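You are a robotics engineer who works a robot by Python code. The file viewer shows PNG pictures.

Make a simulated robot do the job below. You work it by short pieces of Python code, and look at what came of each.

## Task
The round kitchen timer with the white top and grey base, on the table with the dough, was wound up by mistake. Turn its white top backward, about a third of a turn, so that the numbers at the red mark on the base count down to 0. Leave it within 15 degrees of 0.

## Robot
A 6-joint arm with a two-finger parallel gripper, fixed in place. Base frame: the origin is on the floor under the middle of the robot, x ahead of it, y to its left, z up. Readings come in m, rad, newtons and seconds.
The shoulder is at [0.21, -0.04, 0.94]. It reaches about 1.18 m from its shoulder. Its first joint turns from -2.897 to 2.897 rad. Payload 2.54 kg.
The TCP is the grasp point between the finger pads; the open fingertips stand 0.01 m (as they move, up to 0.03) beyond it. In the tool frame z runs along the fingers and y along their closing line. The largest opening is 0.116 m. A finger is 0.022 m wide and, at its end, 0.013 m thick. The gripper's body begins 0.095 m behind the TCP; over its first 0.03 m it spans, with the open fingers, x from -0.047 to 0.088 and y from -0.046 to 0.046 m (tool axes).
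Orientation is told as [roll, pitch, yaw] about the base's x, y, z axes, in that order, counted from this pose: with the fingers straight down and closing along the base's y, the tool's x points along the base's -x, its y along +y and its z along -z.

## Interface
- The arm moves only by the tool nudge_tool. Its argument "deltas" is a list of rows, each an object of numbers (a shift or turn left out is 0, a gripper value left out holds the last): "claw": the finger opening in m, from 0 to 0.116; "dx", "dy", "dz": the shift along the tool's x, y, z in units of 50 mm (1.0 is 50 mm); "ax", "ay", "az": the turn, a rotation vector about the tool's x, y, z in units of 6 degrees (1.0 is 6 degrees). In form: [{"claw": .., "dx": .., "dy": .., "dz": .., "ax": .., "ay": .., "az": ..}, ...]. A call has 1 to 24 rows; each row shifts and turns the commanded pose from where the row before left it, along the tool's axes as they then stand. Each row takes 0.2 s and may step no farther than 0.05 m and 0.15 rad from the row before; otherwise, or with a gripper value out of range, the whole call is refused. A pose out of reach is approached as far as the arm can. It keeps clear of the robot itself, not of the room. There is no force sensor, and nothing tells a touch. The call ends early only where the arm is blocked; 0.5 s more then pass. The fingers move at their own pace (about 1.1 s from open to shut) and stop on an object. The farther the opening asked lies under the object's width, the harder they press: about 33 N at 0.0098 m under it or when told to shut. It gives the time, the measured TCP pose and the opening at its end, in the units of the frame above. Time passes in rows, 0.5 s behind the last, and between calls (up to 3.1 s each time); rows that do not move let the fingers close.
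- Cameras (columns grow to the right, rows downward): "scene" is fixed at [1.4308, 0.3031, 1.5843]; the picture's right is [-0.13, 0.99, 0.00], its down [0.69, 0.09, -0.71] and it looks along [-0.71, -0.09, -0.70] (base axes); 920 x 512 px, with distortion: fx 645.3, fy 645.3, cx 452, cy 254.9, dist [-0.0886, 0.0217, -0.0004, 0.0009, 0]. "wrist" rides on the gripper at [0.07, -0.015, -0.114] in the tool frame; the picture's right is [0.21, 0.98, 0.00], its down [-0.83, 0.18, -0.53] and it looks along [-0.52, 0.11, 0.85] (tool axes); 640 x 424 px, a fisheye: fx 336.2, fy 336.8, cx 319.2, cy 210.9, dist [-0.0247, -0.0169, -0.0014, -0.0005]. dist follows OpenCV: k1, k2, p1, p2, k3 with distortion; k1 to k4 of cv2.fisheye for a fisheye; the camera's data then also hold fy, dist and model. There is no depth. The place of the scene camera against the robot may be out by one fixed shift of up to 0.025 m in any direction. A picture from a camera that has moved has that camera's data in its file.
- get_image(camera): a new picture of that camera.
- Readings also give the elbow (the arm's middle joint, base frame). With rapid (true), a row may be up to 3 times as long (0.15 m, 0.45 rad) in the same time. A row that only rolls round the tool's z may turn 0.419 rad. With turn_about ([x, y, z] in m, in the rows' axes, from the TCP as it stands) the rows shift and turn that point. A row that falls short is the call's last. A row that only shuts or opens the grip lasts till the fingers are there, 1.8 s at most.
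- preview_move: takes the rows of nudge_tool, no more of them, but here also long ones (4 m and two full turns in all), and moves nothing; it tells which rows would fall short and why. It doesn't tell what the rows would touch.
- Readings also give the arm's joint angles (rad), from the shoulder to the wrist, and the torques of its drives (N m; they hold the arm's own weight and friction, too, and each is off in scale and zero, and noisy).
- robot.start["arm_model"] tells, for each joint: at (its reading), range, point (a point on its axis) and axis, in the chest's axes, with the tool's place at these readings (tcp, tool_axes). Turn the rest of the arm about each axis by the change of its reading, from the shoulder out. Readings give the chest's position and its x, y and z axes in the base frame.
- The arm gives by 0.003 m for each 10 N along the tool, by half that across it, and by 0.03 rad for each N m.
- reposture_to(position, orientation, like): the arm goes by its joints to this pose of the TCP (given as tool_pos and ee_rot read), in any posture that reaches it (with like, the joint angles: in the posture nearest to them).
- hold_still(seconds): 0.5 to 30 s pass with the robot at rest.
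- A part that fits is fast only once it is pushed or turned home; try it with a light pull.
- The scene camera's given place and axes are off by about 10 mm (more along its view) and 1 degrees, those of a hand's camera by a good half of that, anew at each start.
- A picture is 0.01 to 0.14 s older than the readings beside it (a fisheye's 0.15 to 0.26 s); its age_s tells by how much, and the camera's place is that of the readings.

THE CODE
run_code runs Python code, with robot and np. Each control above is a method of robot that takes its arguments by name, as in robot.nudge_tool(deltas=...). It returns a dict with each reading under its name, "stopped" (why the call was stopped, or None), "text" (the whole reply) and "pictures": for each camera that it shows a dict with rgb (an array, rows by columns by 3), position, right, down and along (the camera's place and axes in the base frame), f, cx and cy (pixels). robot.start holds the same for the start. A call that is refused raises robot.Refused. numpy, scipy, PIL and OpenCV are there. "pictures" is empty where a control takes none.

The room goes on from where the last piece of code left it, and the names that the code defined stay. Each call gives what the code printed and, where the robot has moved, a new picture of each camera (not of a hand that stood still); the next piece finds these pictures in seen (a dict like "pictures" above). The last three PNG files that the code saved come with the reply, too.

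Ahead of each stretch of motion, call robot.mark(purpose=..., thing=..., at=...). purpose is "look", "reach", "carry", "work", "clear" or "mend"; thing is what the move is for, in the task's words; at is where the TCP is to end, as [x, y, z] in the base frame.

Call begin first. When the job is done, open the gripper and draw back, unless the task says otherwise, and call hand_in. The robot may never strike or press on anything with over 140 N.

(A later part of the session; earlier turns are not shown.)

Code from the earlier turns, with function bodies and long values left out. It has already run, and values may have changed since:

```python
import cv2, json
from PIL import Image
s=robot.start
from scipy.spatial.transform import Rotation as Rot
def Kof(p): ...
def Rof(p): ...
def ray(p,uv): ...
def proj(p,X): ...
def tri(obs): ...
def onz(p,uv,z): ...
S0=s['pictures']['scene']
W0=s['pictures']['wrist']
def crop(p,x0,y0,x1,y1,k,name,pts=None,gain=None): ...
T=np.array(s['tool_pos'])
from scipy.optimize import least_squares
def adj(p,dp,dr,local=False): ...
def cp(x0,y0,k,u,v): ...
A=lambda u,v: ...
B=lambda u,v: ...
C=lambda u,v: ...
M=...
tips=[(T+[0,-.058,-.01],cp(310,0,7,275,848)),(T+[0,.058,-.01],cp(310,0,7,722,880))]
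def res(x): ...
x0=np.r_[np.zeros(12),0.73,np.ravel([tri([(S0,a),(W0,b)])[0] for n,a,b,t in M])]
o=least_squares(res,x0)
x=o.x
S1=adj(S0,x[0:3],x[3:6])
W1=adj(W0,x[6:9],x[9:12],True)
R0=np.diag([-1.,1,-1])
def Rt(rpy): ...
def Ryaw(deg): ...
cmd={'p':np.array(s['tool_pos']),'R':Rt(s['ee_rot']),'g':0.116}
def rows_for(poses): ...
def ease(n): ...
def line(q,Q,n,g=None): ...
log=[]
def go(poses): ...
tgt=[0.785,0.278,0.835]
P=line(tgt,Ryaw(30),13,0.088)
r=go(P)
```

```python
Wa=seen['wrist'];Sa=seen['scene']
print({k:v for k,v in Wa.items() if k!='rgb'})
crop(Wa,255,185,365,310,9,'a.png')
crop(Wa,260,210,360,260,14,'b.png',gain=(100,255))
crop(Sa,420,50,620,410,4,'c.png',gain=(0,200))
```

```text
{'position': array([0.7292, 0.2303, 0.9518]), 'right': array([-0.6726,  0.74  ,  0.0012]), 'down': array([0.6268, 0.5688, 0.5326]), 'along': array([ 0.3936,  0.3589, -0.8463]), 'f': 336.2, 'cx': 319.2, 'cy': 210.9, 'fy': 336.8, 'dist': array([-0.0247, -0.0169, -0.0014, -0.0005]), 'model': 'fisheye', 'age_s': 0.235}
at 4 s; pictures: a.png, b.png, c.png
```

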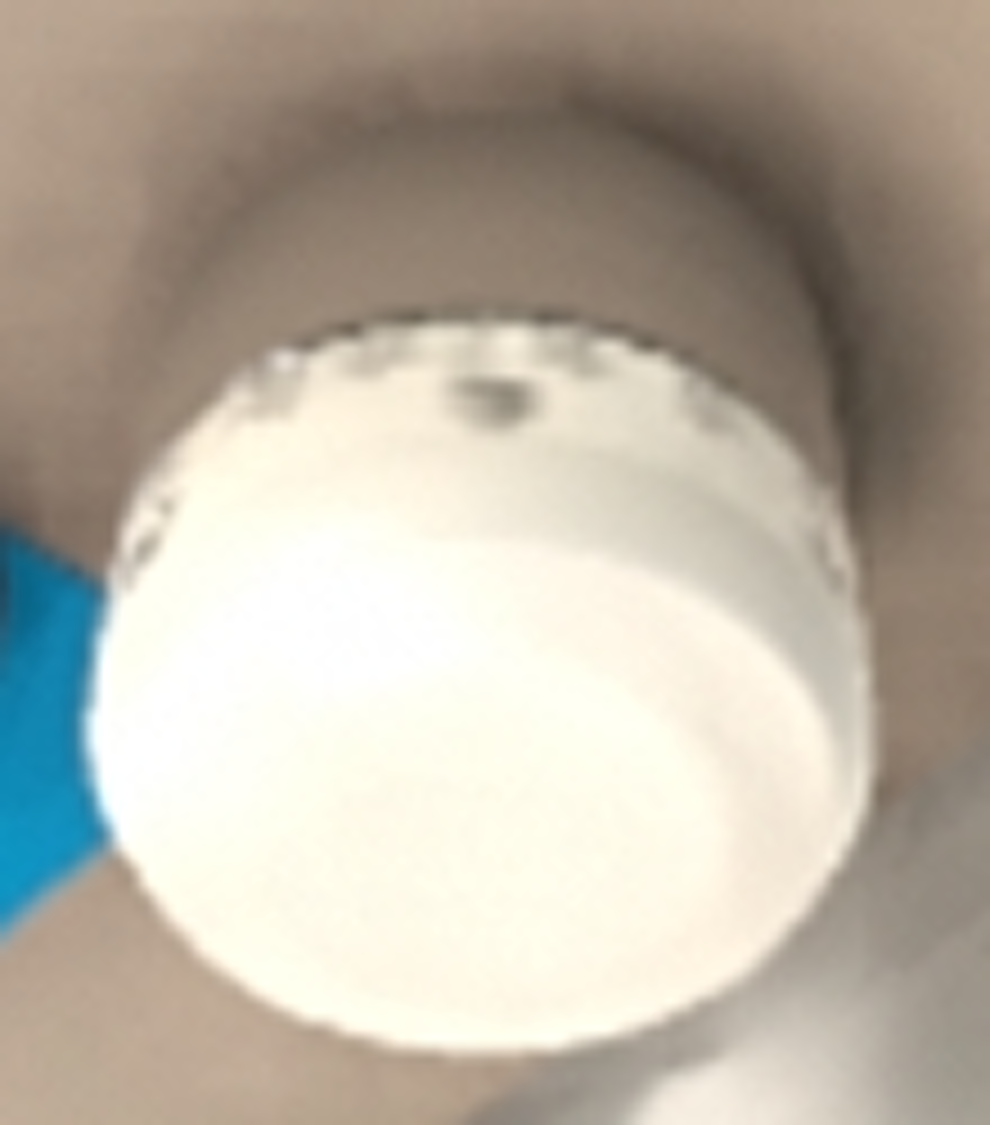

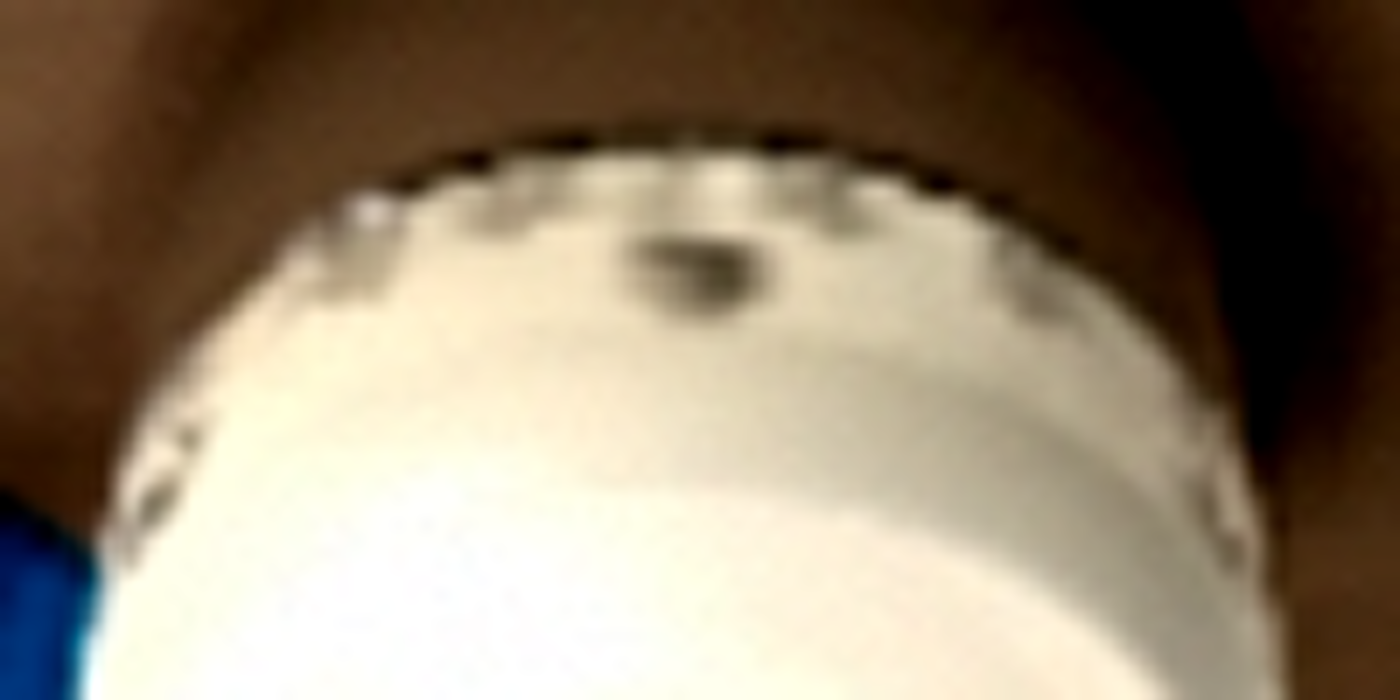

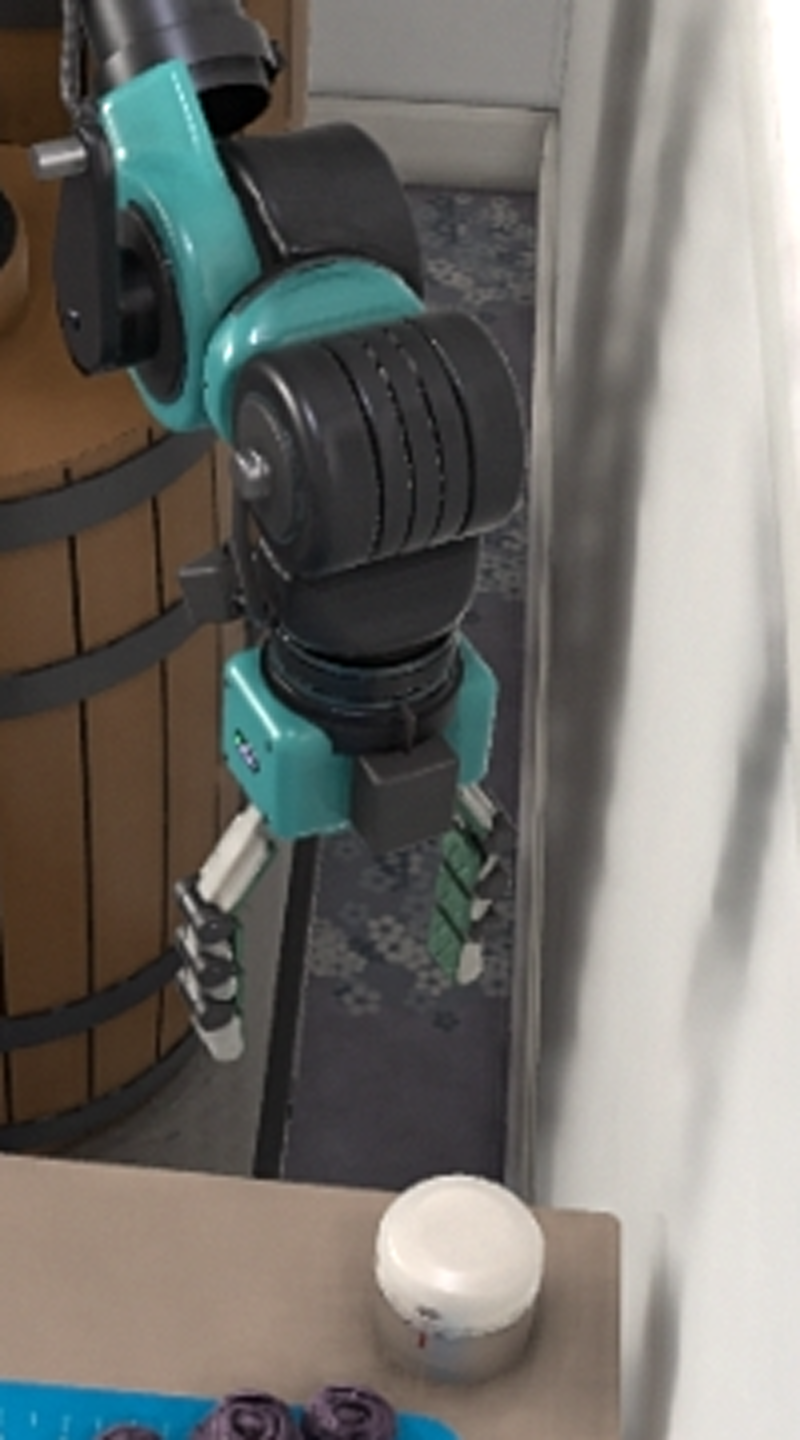

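```python
def avg(cam,n=6):
    L=[robot.get_image(camera=cam) for i in range(n)]
    p=dict(L[-1]['pictures'][cam]); p['rgb']=np.mean([l['pictures'][cam]['rgb'] for l in L],0); 
    print(L[-1]['text'][:200]); return p,L[-1]
Wa,ra=avg('wrist');Sa,_=avg('scene')
print({k:v for k,v in Wa.items() if k!='rgb'})
crop(Wa,255,185,365,310,9,'a.png')
crop(Wa,260,210,360,260,14,'b.png',gain=(100,255))
crop(Sa,505,338,565,402,16,'c.png',gain=(60,210))
```

```text
taken
taken
{'position': array([0.7292, 0.2303, 0.9518]), 'right': array([-0.6726,  0.74  ,  0.0012]), 'down': array([0.6268, 0.5688, 0.5326]), 'along': array([ 0.3936,  0.3589, -0.8463]), 'f': 336.2, 'cx': 319.2, 'cy': 210.9, 'fy': 336.8, 'dist': array([-0.0247, -0.0169, -0.0014, -0.0005]), 'model': 'fisheye', 'age_s': 0.235}
at 4 s; pictures: a.png, b.png, c.png
```

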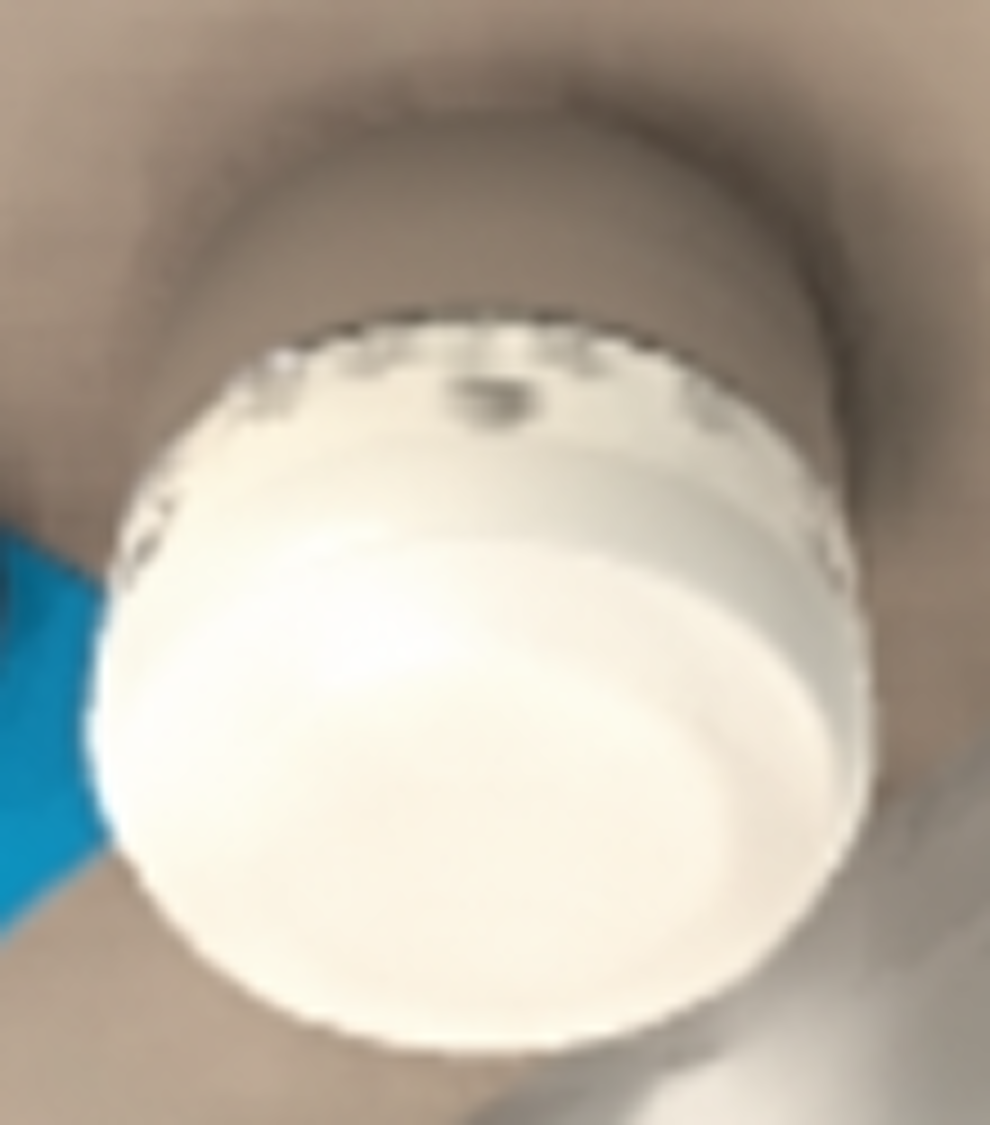

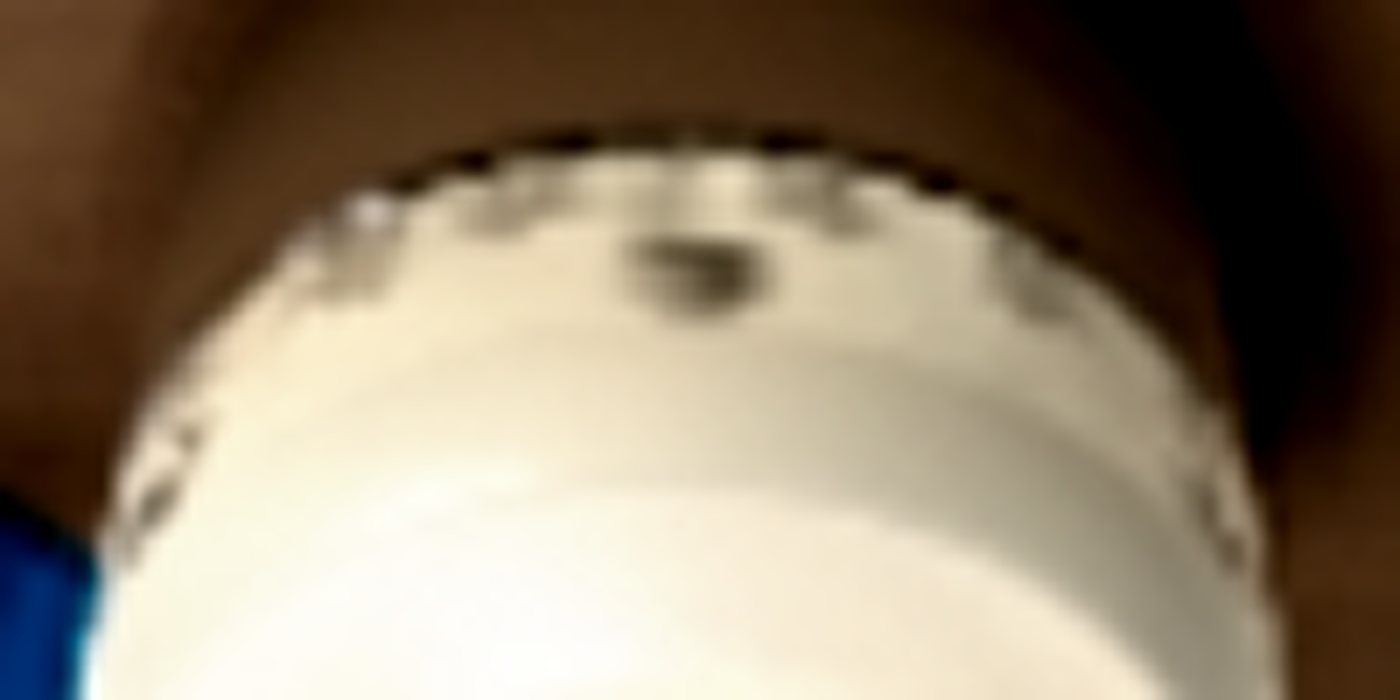

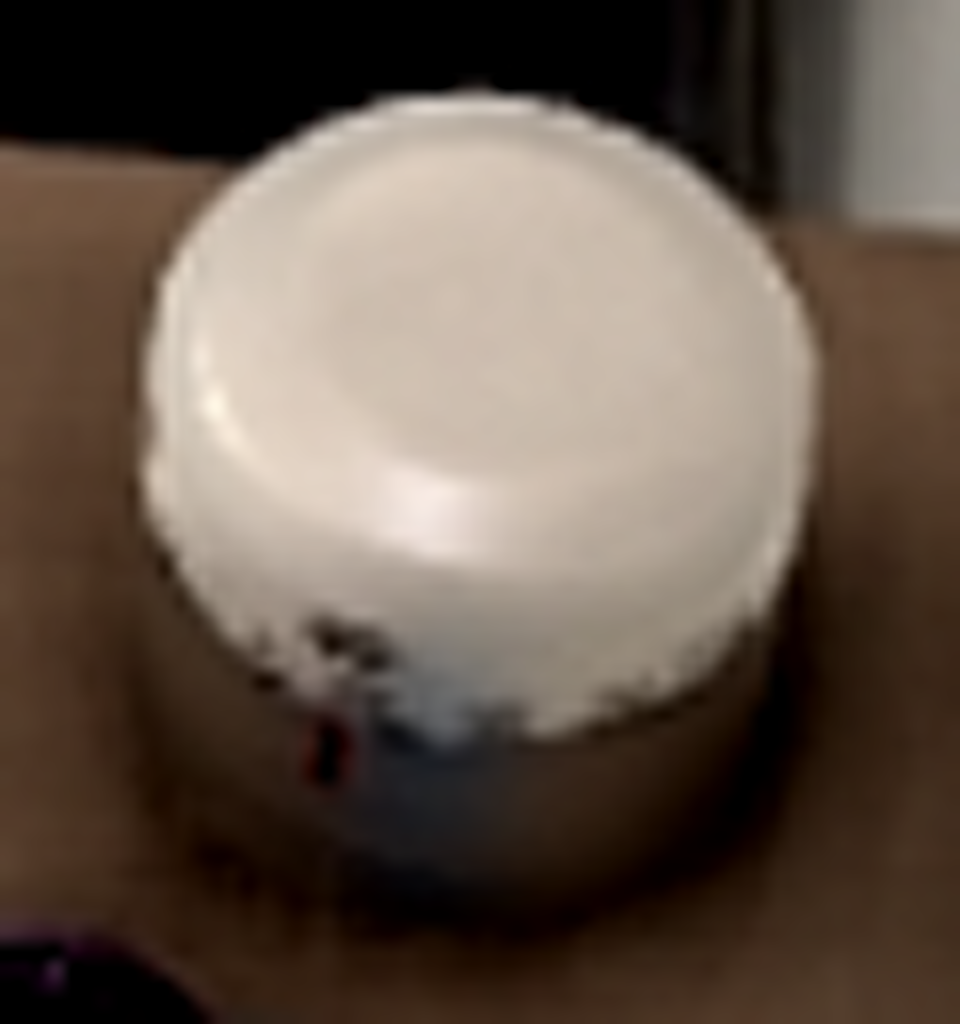

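```python
from scipy.ndimage import map_coordinates
def edges(p,c,r0,r1,angs,chan=2):
    im=p['rgb'].astype(float)[...,chan] if chan<3 else p['rgb'].astype(float).min(2)
    out=[]
    for a in np.radians(angs):
        rr=np.arange(r0,r1,0.1); u=c[0]+rr*np.cos(a); v=c[1]+rr*np.sin(a)
        f=map_coordinates(im,[v,u],order=3); g=np.gradient(f); i=np.argmin(g)
        out.append((u[i],v[i]))
    return np.array(out)
Ea=edges(Wa,(308,261),34,50,np.r_[np.arange(30,185,6),np.arange(215,320,6),np.arange(345,390,6)],0)
E0=edges(W0,(443,365),9,22,np.r_[np.arange(100,190,10),np.arange(230,310,10)],0)
Es=edges(Sa,(535,363),15,26,np.r_[np.arange(150,375,8),np.arange(30,85,8)],0)
crop(Wa,255,185,365,310,8,'a.png',Ea)
crop(W0,415,335,475,390,12,'b.png',E0)
crop(Sa,505,338,565,402,12,'c.png',Es)
```

```text
at 4 s; pictures: a.png, b.png, c.png
```

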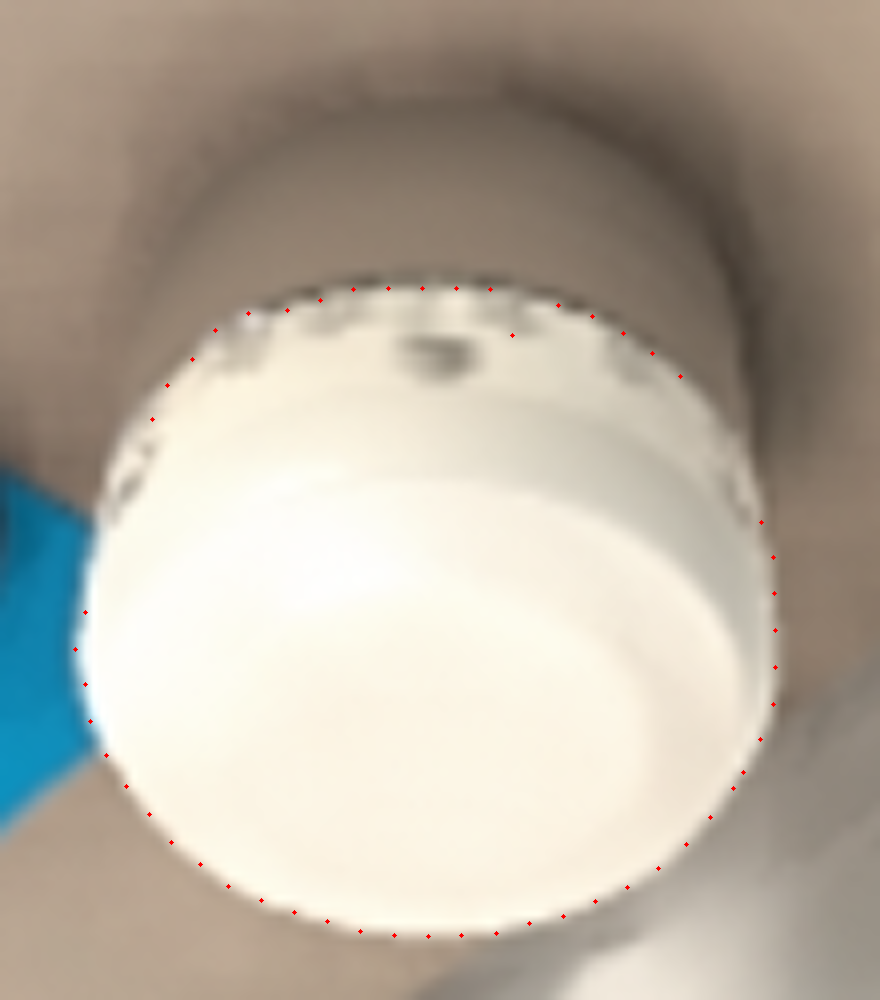

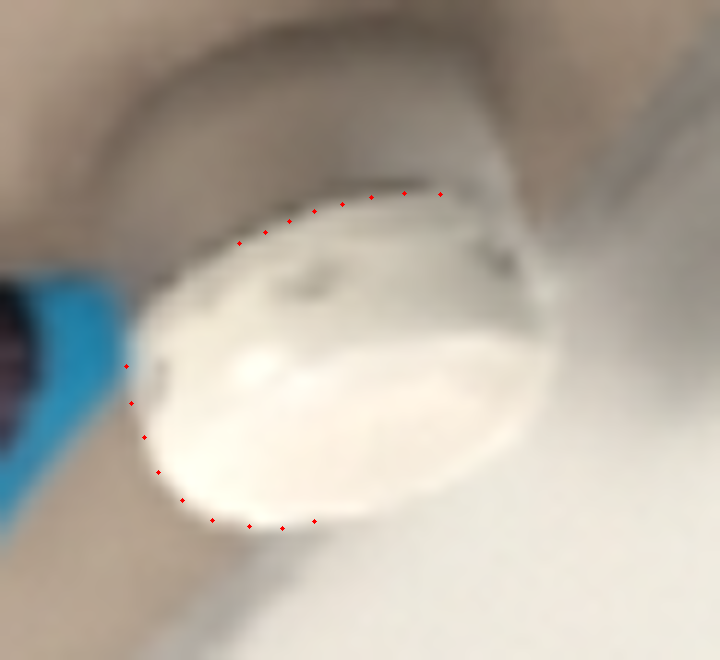

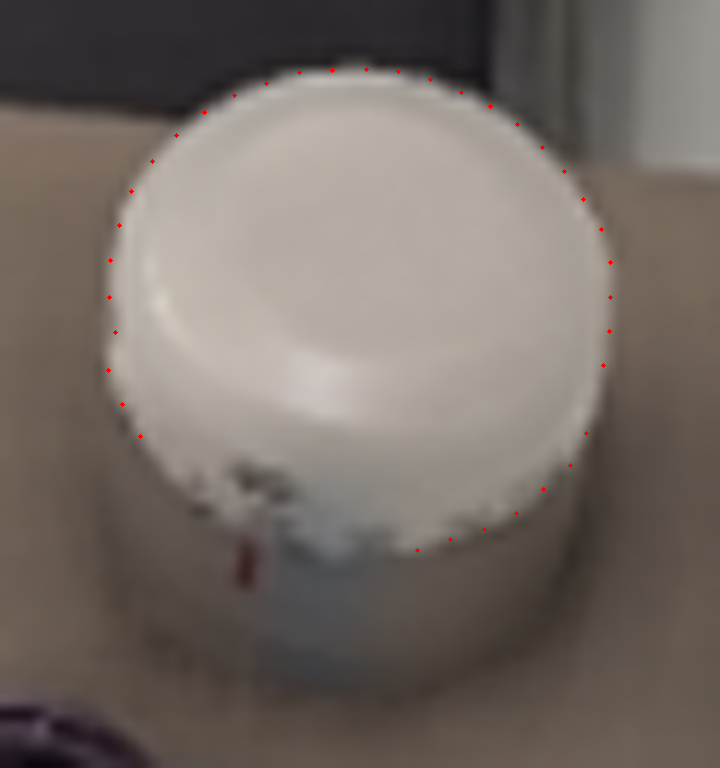

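```python
crop(Wa,100,120,260,310,6,'a.png')
crop(Wa,390,160,560,350,6,'b.png')
crop(Wa,0,50,200,330,4,'c.png')
```

```text
at 4 s; pictures: a.png, b.png, c.png
```

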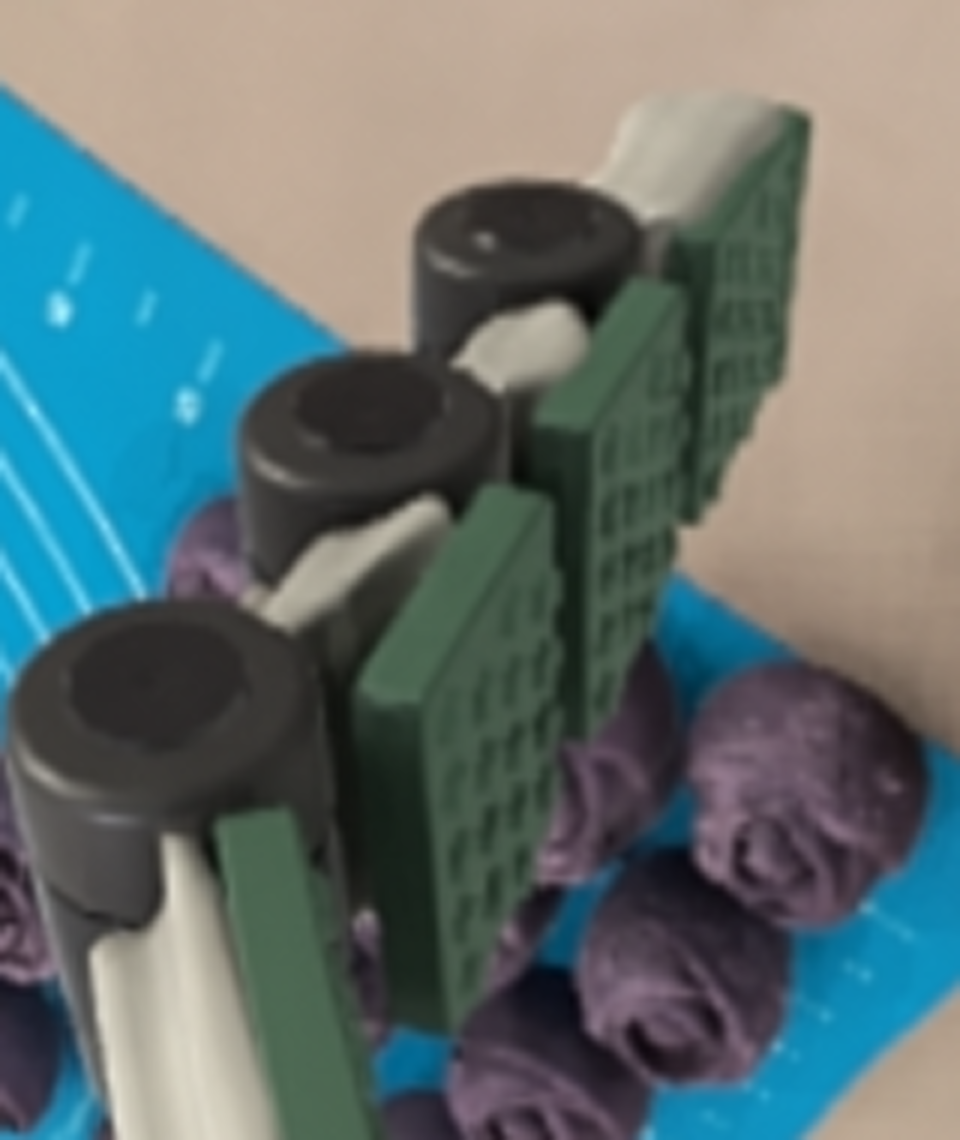

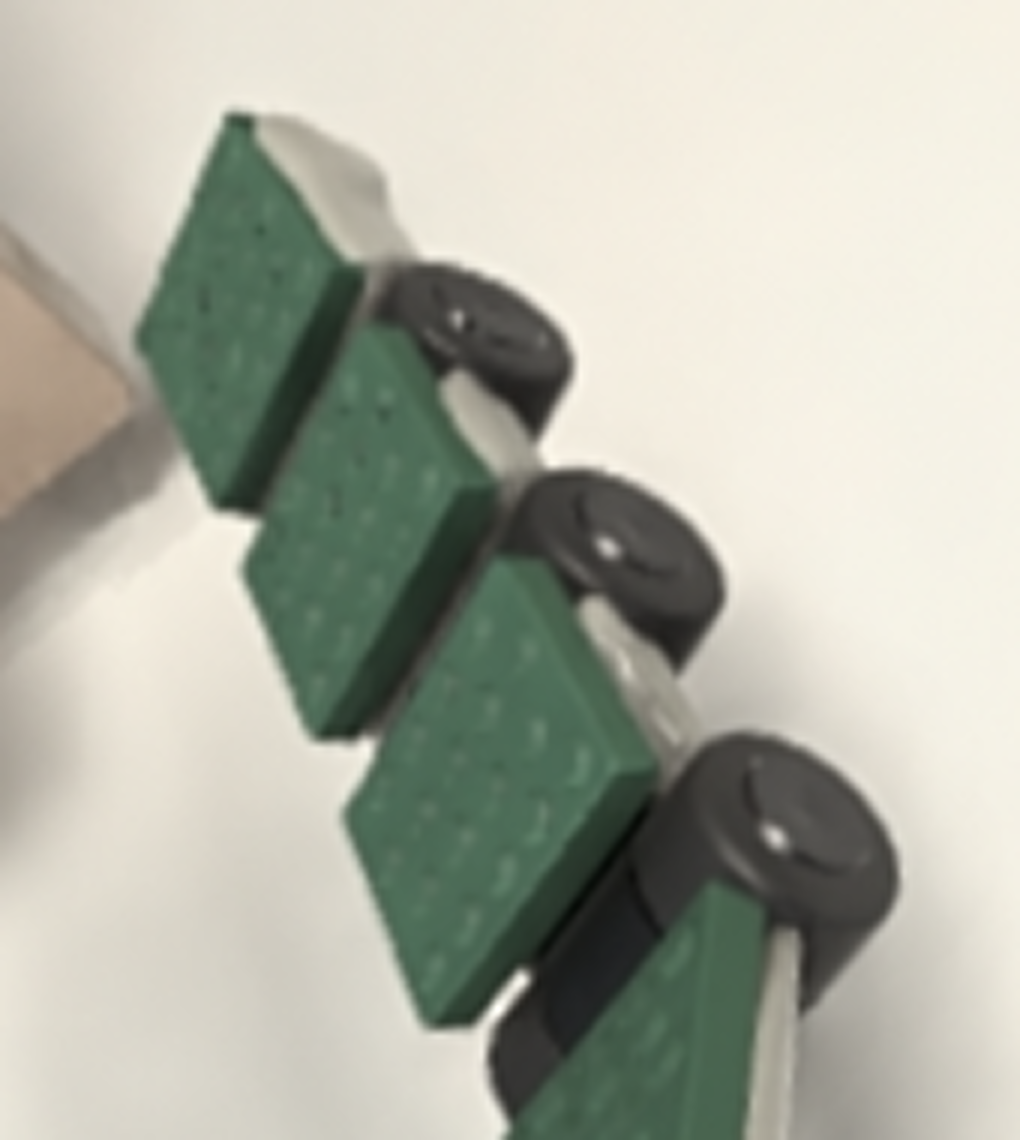

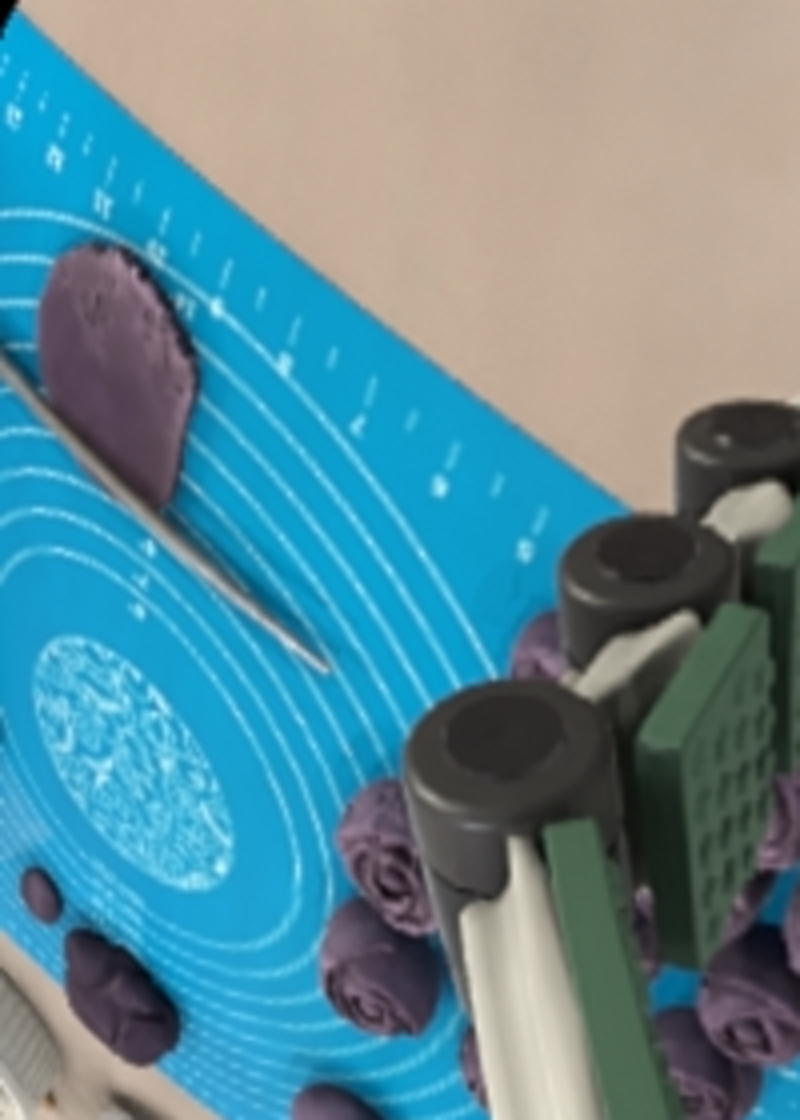

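```python
from scipy.spatial import ConvexHull
def circ(c,r,z,n=120):
    a=np.linspace(0,2*np.pi,n,endpoint=False); return np.c_[c[0]+r*np.cos(a),c[1]+r*np.sin(a),np.full(n,z)]
def hull_d(uv,E):
    h=ConvexHull(uv); return (E@h.equations[:,:2].T+h.equations[:,2]).max(1)
D=lambda u,v:cp(0,50,4,u,v); FL=lambda u,v:cp(100,120,6,u,v); FR=lambda u,v:cp(390,160,6,u,v)
Ma={'needle1':D(331,671),'center':D(133,762),'cornerL':FR(135,400),'doughR':D(196,385)}
Ta=np.array(r['tool_pos']);Ra=Rt(r['ee_rot']);T0=np.array(s['tool_pos']);Rs=Rt(s['ee_rot'])
pad0=[((1,-1),np.array([488,362])/2.5-.3),((-1,-1),np.array([485,478])/2.5-.3),((1,1),np.array([1157,495])/2.5-.3),((-1,1),np.array([1110,590])/2.5-.3)]
pada=[((1,-1),FL(810,113)),((-1,-1),FL(783,378)),((1,1),FR(230,113)),((-1,1),FR(135,337))]
baseA=np.array([cp(255,185,8,*q) for q in [(430,97),(330,112),(230,170),(560,112),(650,170)]])
tipsA=[(-1,cp(420,50,4,238,1055)),(1,cp(420,50,4,455,980))]
M2=[m for m in M if m[0]!='top']
def unpack(x):
    return dict(sp=x[0:3],sr=x[3:6],wp=x[6:9],wr=x[9:12],zt=x[12],c=x[13:15],R=x[15],zs=x[16],z1=x[17],R1=x[18],zta=x[19],hw=x[20],zt0=x[21],P=x[22:].reshape(-1,3))
def body(q): return np.r_[circ(q['c'],q['R'],q['zs']),circ(q['c'],q['R1'],q['z1']),circ(q['c'],q['R1']-0.007,q['z1']+0.004)]
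def res2(x):
    q=unpack(x);S=adj(S0,q['sp'],q['sr']);W=adj(W0,q['wp'],q['wr'],True);V=adj(Wa,q['wp'],q['wr'],True);r=[]
    for (n,a,b,t),X in zip(M2,q['P']):
        r+=list((proj(S,X)[0]-a)/1.0)+list((proj(W,X)[0]-b)/0.8)
        if n in Ma: r+=list((proj(V,X)[0]-Ma[n])/1.2)
        if t: r.append((X[2]-q['zt'])/0.002)
    for X,a in tips: r+=list((proj(S,X)[0]-a)/1.5)
    for sg,a in tipsA: r+=list((proj(S,Ta+Ra@[0,sg*.044,q['zta']])[0]-a)/2)
    for (sx,sy),a in pad0: r+=list((proj(W,T0+Rs@[sx*q['hw'],sy*.0579,q['zt0']])[0]-a)/1.2)
    for (sx,sy),a in pada: r+=list((proj(V,Ta+Ra@[sx*q['hw'],sy*.04395,q['zta']])[0]-a)/1.0)
    r+=[(q['zt0']-0.01)/0.003,(q['hw']-.011)/.001]
    Bd=body(q)
    for p,E,sg in((V,Ea,1.2),(W,E0,1),(S,Es,1)): r+=list(hull_d(proj(p,Bd),E)/sg)
    r+=list(hull_d(proj(V,circ(q['c'],q['R'],q['zt'])),baseA)/2.5)
    r+=list(x[0:3]/0.015)+list(x[3:6]/0.012)+list(x[6:9]/0.004)+list(x[9:12]/0.007)
    return np.array(r)
Pold=[X for m,X in zip(M,x[13:].reshape(-1,3)) if m[0]!='top']
y0=np.r_[x[:13],0.851,0.333,0.031,0.748,0.772,0.03,0.02,0.011,0.01,np.ravel(Pold)]
o2=least_squares(res2,y0,loss='soft_l1',x_scale=0.001,diff_step=None);q=unpack(o2.x)
cov=np.linalg.inv(o2.jac.T@o2.jac);sd=unpack(np.sqrt(np.diag(cov)))
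for k in q: print(k,np.round(q[k],4),np.round(sd[k],4) if k!='P' else '')
print(res2(o2.x).round(1))
fixW=lambda p:adj(p,q['wp'],q['wr'],True); fixS=lambda p:adj(p,q['sp'],q['sr'])
def unroll(p,name=None,c=None,R=None,a0=0,a1=360,z0=None,z1=None,k=5000):
    c=q['c'] if c is None else c;R=q['R'] if R is None else R
    z0=q['zs']-0.015 if z0 is None else z0; z1=q['zs']+0.022 if z1 is None else z1
    a=np.radians(np.arange(a0,a1,np.degrees(1/(k*2*R))));z=np.arange(z1,z0,-1/(2*k))
    AA,ZZ=np.meshgrid(a,z);X=np.c_[c[0]+R*np.cos(AA.ravel()),c[1]+R*np.sin(AA.ravel()),ZZ.ravel()]
    uv=proj(p,X).reshape(len(z),len(a),2).astype(np.float32)
    im=cv2.remap(p['rgb'].astype(np.float32),uv[...,0],uv[...,1],cv2.INTER_CUBIC)
    return im,np.degrees(a)
def label(im,a,g=(60,255)):
    im=np.clip((im-g[0])*255/(g[1]-g[0]),0,255).astype(np.uint8).copy()
    for t in np.arange(np.ceil(a[0]/10)*10,a[-1],10):
        i=int(np.argmin(abs(a-t)));cv2.line(im,(i,0),(i,10),(255,0,0),1);cv2.putText(im,str(int(t)),(i-14,25),0,0.45,(255,0,0),1)
    return im
Image.fromarray(label(*unroll(fixW(Wa),a0=130,a1=310))).save('a.png')
Image.fromarray(label(*unroll(fixW(W0),a0=130,a1=310))).save('b.png')
Image.fromarray(label(*unroll(fixS(Sa),a0=270,a1=450),g=(40,200))).save('c.png')
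```

```text
sp [ 0.0189 -0.0122 -0.0164] [0.0081 0.0074 0.0074]
sr [-0.008  -0.0021 -0.0007] [0.0067 0.0081 0.0047]
wp [-0.0071  0.0031  0.0027] [0.0006 0.0015 0.0022]
wr [-0.0068  0.0099  0.0013] [0.003  0.0033 0.0028]
zt 0.7227 0.0032
c [0.8609 0.3331] [0.0011 0.0009]
R 0.0311 0.0005
zs 0.7575 0.0031
z1 0.7769 0.003
R1 0.0306 0.0004
zta 0.0192 0.0027
hw 0.0108 0.0002
zt0 0.0078 0.0026
P [[ 0.8006 -0.1906  0.7211]
 [ 0.915  -0.1867  0.7226]
 [ 1.0415 -0.1775  0.7255]
 [ 1.0041 -0.0303  0.7283]
 [ 0.9984  0.1595  0.7309]
 [ 1.0978 -0.0932  0.7463]
 [ 1.1119  0.0936  0.7227]
 [ 0.8008  0.3987  0.7222]
 [ 0.9571  0.0921  0.7254]] 
[ 0.5 -0.1 -0.5  0.4 -0.8 -0.1 -0.1  0.1 -0.  -0.  -0.1 -0.   0.1 -0.
  0.1  0.  -0.2  0.   0.3  0.1 -0.   0.1 -0.2 -0.1  0.2  0.1 -0.2  0.1
  0.1  0.3  1.  -0.1 -1.5 -0.3  0.  -0.9  0.5  0.2  0.4  0.5  0.  -0.2
 -0.   0.3  0.3  0.4 -0.1 -0.5  0.7 -0.   0.1 -0.5 -0.8 -2.8 -2.2 -1.8
  4.1  0.2  3.1 -0.3  0.   0.6  0.3  0.5 -0.4 -0.2 -0.7 -0.4 -0.9 -0.3
 -1.   0.9 -0.7 -0.2 -0.7 -0.8 -0.5 -0.1 -0.1 -0.1  0.3  0.1  0.6  0.4
  0.4  0.5  0.5  0.2  0.2  0.3  0.3 -0.1 -0.2 -0.7 -0.7 -0.5 -0.1 -0.2
  0.9  0.4 -1.2 -0.1  0.1  1.3  1.3 -0.1 -0.1  0.3 -0.1 -0.3 -0.1  0.2
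 -4.1  0.1  0.4  0.2  0.  -0.1  0.1  1.   0.8  0.6  0.2  0.1 -0.4 -0.7
  0.4  0.7  0.5  0.3 -0.4 -0.1  0.3  0.6  0.3  0.1 -0.   0.1  0.2  0.2
  0.3  0.2  0.1 -0.4 -0.2  0.1 -0.6  0.3  0.6  0.3  0.1 -0.2 -0.4 -0.3
 -0.3 -0.3 -0.  -0.1  0.   0.1  0.1 -0.1 -0.1 -0.2 -0.3 -0.3 -0.3 -0.
  0.1  0.1  0.4  0.3  0.   0.1 -0.4 -0.2 -0.4 -0.7 -0.5 -0.6 -0.5 -0.7
 -0.1 -0.3  1.3 -0.8 -1.1 -0.7 -0.2 -0.1 -1.8  0.8  0.7 -1.   1.4  0.2]
at 4 s; pictures: a.png, b.png, c.png
```

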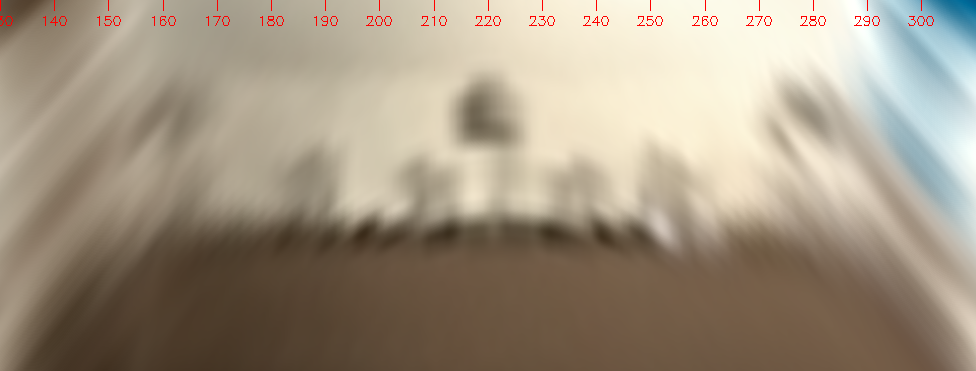

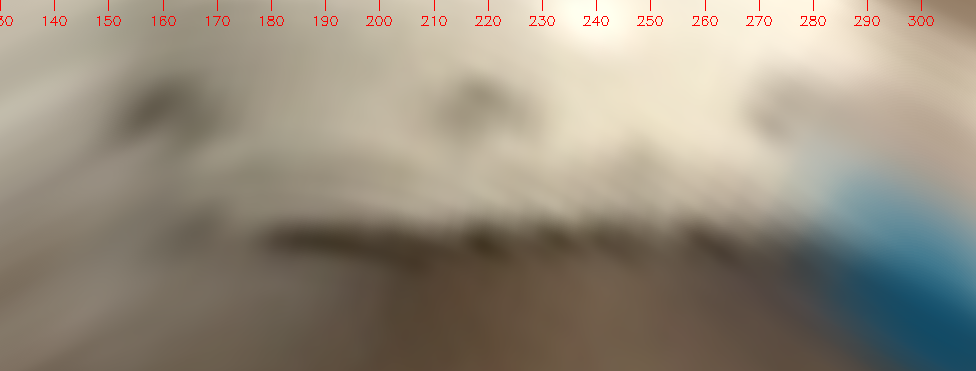

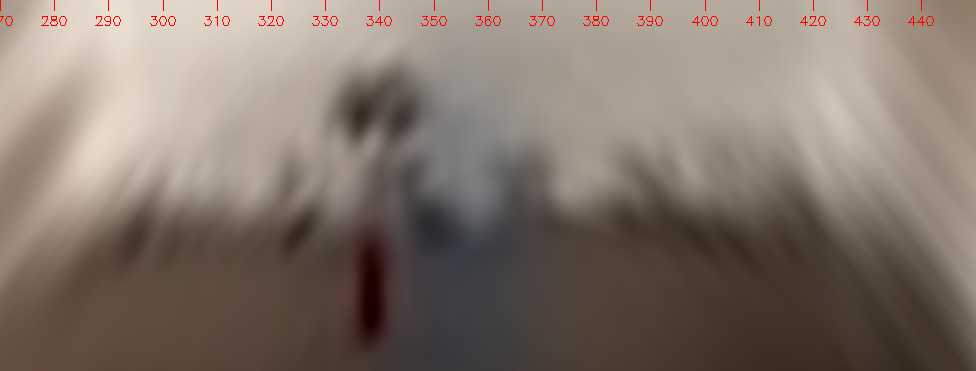

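```python
crop(W0,140,130,220,230,10,'a.png',gain=(0,200))
crop(W0,430,185,510,285,10,'b.png')
im=Wa['rgb'][215:240,292:326].astype(float); im=np.clip((im-120)*255/135,0,255).astype(np.uint8)
Image.fromarray(im).resize((34*28,25*28),Image.NEAREST).save('c.png')
print(Wa['rgb'][225:235,302:318,1].round().astype(int))
```

```text
[[220 221 214 208 202 199 204 212 219 225 226 219 211 204 198 192]
 [231 227 218 209 200 196 200 206 213 218 222 222 223 223 222 213]
 [231 224 208 191 176 164 162 163 164 167 175 188 204 217 224 222]
 [231 223 207 190 174 160 152 146 139 138 146 166 190 211 223 225]
 [231 224 214 202 190 180 168 158 145 138 143 163 186 206 222 225]
 [231 225 216 204 194 183 172 160 148 142 146 166 187 206 221 225]
 [232 229 222 214 204 191 181 170 161 159 167 185 200 213 223 225]
 [233 231 230 226 218 204 196 189 184 188 197 212 219 222 224 225]
 [231 230 229 228 224 218 214 212 210 210 213 218 219 219 219 219]
 [231 230 229 228 228 226 225 224 222 221 220 218 218 216 216 215]]
at 4 s; pictures: a.png, b.png, c.png
```

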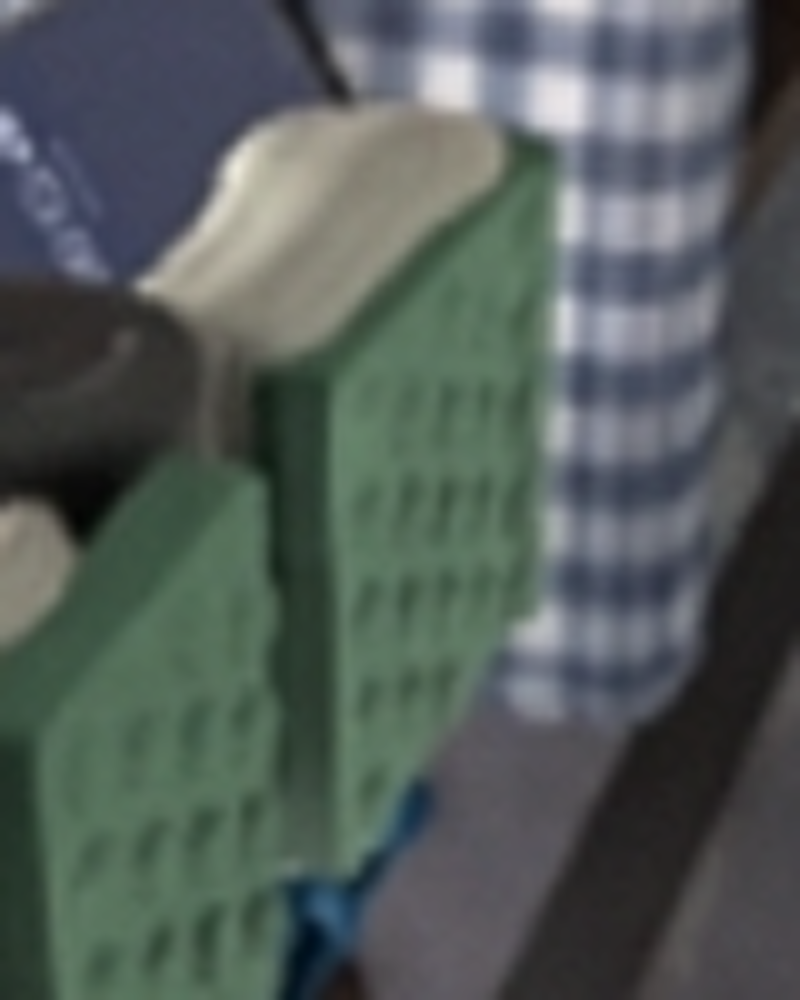

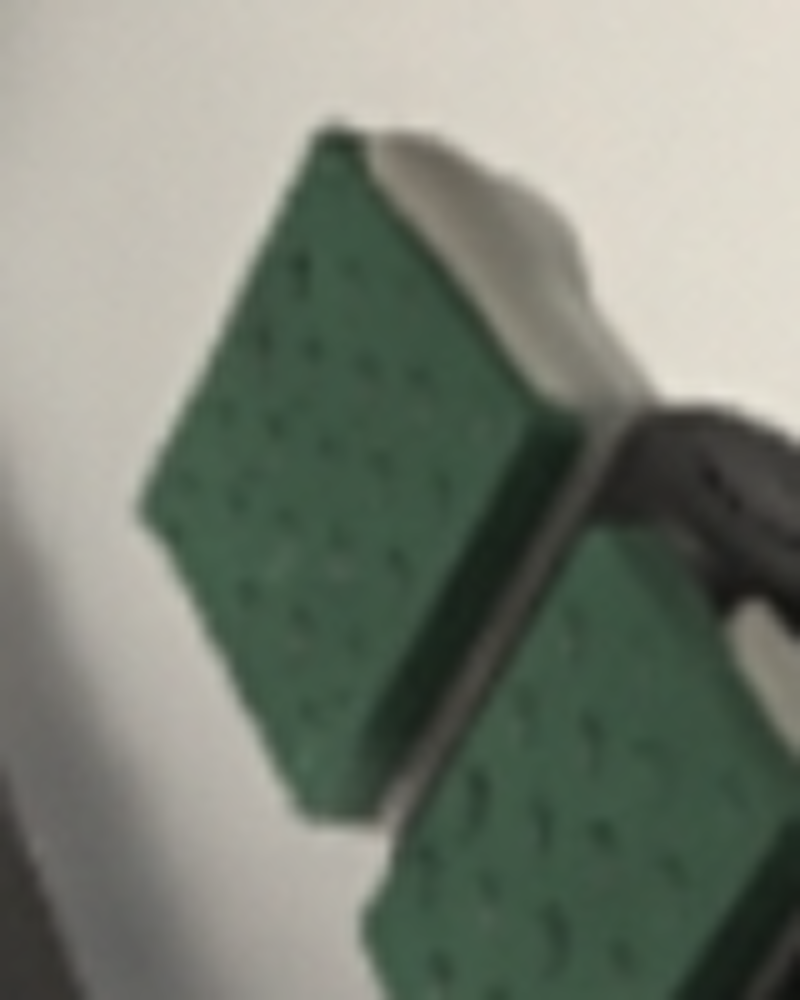

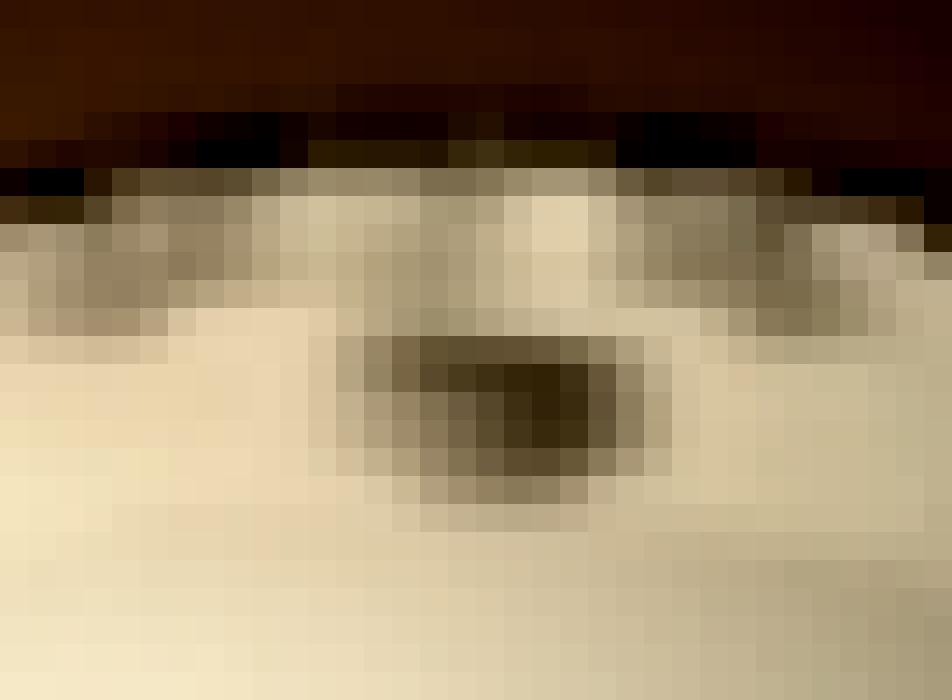

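```python
GL=lambda u,v:cp(140,130,10,u,v);GR=lambda u,v:cp(430,185,10,u,v)
pad0=[((1,-1),GL(556,150)),((-1,-1),GL(538,598)),((1,1),GR(328,120)),((-1,1),GR(138,508))]
back0=[((1,-1),GL(328,378)),((-1,-1),GL(345,880)),((1,1),GR(533,412)),((-1,1),GR(308,822))]
backa=[((1,-1),FL(712,243)),((-1,-1),FL(697,525)),((1,1),FR(335,268)),((-1,1),FR(218,503))]
def res3(x):
    y=x[:-3];L,dg0,dga=x[-3:];q=unpack(y)
    global pad0,pada
    a0,a1=pad0,pada;pad0=[];pada=[];r=list(res2(y));pad0,pada=a0,a1
    W=adj(W0,q['wp'],q['wr'],True);V=adj(Wa,q['wp'],q['wr'],True)
    for cam,Tt,Rr,h,z,tp,bk in((W,T0,Rs,.0579+dg0,q['zt0'],pad0,back0),(V,Ta,Ra,.04395+dga,q['zta'],pada,backa)):
        for (sx,sy),a in tp: r+=list((proj(cam,Tt+Rr@[sx*q['hw'],sy*h,z])[0]-a)/1.0)
        for (sx,sy),a in bk: r+=list((proj(cam,Tt+Rr@[sx*q['hw'],sy*h,z-L])[0]-a)/1.0)
    r+=[dg0/0.0007,dga/0.0007]
    return np.array(r)
o3=least_squares(res3,np.r_[o2.x,0.02,0,0],loss='soft_l1',x_scale=0.001);q=unpack(o3.x[:-3])
cov=np.linalg.inv(o3.jac.T@o3.jac);sd=unpack(np.sqrt(np.diag(cov))[:-3])
for k in q:
    if k!='P':print(k,np.round(q[k],4),np.round(sd[k],4))
print(o3.x[-3:],q['P'][7],res3(o3.x)[-46:].round(1))
S1=fixS(Sa);V=fixW(Wa)
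print([onz(S1,uv,0) for uv in [(554,98),(547,340)]],[onz(fixW(W0),np.array(uv)/2.5,0) for uv in [(1135,0),(1090,160),(1040,320)]])
print([onz(V,uv,0) for uv in [(435,0),(385,43),(335,92)]])
for uv in [(636,280),(655,505),(622,250),(634,505)]:
    print([onz(S1,uv,z)[:2] for z in (1.0,1.1,1.15,1.2)])
```

```text
sp [ 0.0153 -0.0136 -0.0142] [0.0083 0.0074 0.0073]
sr [-0.0076 -0.005  -0.0015] [0.0066 0.0084 0.0047]
wp [-0.0067  0.003   0.0011] [0.0005 0.0014 0.0022]
wr [-0.0055  0.0096  0.0032] [0.0027 0.0032 0.0023]
zt 0.7232 0.003
c [0.86   0.3325] [0.0012 0.0011]
R 0.031 0.0005
zs 0.7583 0.0028
z1 0.7778 0.0027
R1 0.0306 0.0004
zta 0.0206 0.0027
hw 0.0109 0.0002
zt0 0.0096 0.0025
[0.0232 0.0027 0.0013] [0.8    0.3983 0.723 ] [ 1.  -0.9 -0.9 -0.6 -0.4 -0.1 -1.7  0.8  0.3 -0.8  1.4  0.5  0.6 -0.8
  0.3 -0.6  1.5  1.4  2.5 -0.2  3.5  0.5  2.1  0.1  0.2  1.   0.5 -0.5
 -2.5 -0.1 -2.5 -0.9 -1.  -0.4 -0.7  0.4  0.2 -0.3 -0.8  1.  -3.1 -0.5
 -2.8  1.5  3.8  1.9]
[array([-1.201 ,  0.4073,  0.    ]), array([0.2072, 0.4084, 0.    ])] [array([0.2138, 0.409 , 0.    ]), array([0.4476, 0.4098, 0.    ]), array([0.6794, 0.4119, 0.    ])]
[array([0.442 , 0.4134, 0.    ]), array([0.6465, 0.4077, 0.    ]), array([0.8506, 0.4072, 0.    ])]
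[array([0.8919, 0.4377]), array([0.9891, 0.4117]), array([1.0377, 0.3987]), array([1.0863, 0.3857])]
[array([1.1757, 0.4366]), array([1.2231, 0.4108]), array([1.2468, 0.3979]), array([1.2706, 0.385 ])]
[array([0.8411, 0.4237]), array([0.9473, 0.4001]), array([1.0003, 0.3884]), array([1.0534, 0.3766])]
[array([1.1777, 0.4174]), array([1.2248, 0.395 ]), array([1.2483, 0.3837]), array([1.2719, 0.3725])]
at 4 s; pictures: none, as the robot has not moved
```

```python
tgt=[0.822,0.3095,0.794]
robot.mark(purpose='reach',thing="the kitchen timer's white top",at=tgt)
rb=go(line(tgt,Ryaw(30),5,0.082))
```

```text
clock: 5.0
tool_pos: [0.82, 0.3095, 0.7951]
ee_rot: [0.001, 0.005, 0.522]
finger_gap: 0.0819
joint angles: [-0.52, 0.702, 0.0, 2.22, 0.0, 1.573, -0.002]
joint torques: [0.28, -33.01, -0.86, -12.97, 0.16, 0.31, -0.26]
elbow: [0.4606, 0.1027, 1.2781]
joints allow a turn about the tool's z of: [2.967, -2.967]
chest position: [0.2117, 0.0012, 0.9394]
chest axes: [[1.0, 0.0, -0.001], [0.0, 1.0, -0.0008], [0.001, 0.0008, 1.0]]
stopped None cmd [0.822  0.3095 0.794 ]
at 5 s; pictures: scene, wrist
```

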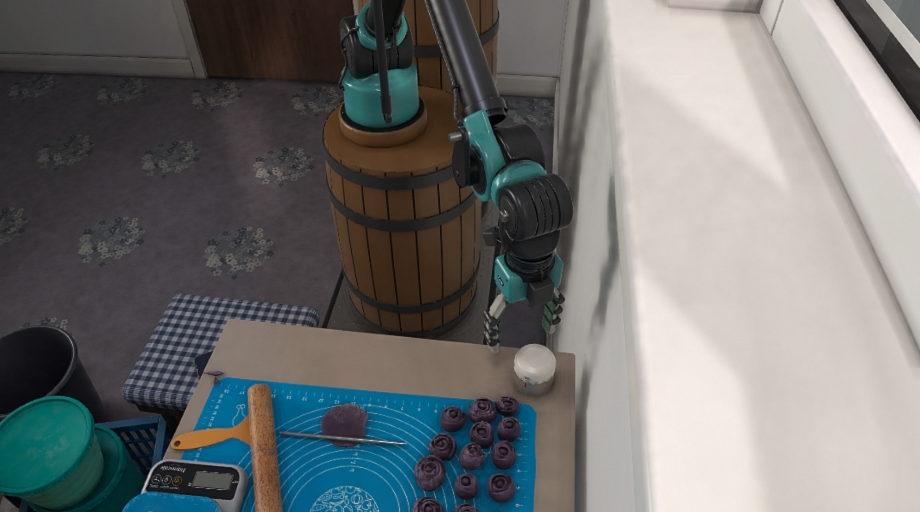

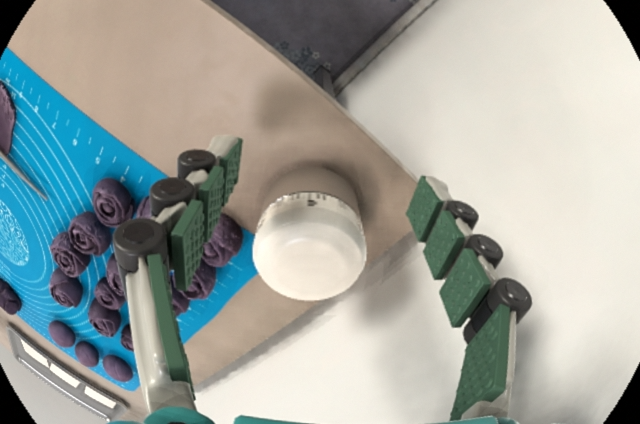

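```python
Wb,_=avg('wrist');Sb,_=avg('scene')
Vb=fixW(Wb)
crop(Wb,240,155,380,310,7,'a.png',proj(Vb,np.r_[circ(q['c'],q['R'],q['zs'],60),circ(q['c'],q['R1'],q['z1'],60),circ(q['c'],q['R'],q['zt'],60)]))
Image.fromarray(label(*unroll(Vb,a0=140,a1=300,k=7000),g=(80,240))).save('b.png')
im=Wb['rgb'][180:245,250:370].astype(float)[::-1,::-1]; im=np.clip((im-80)*255/160,0,255).astype(np.uint8)
Image.fromarray(im).resize((120*12,65*12),Image.LANCZOS).save('c.png')
```

```text
taken
taken
at 5 s; pictures: a.png, b.png, c.png
```

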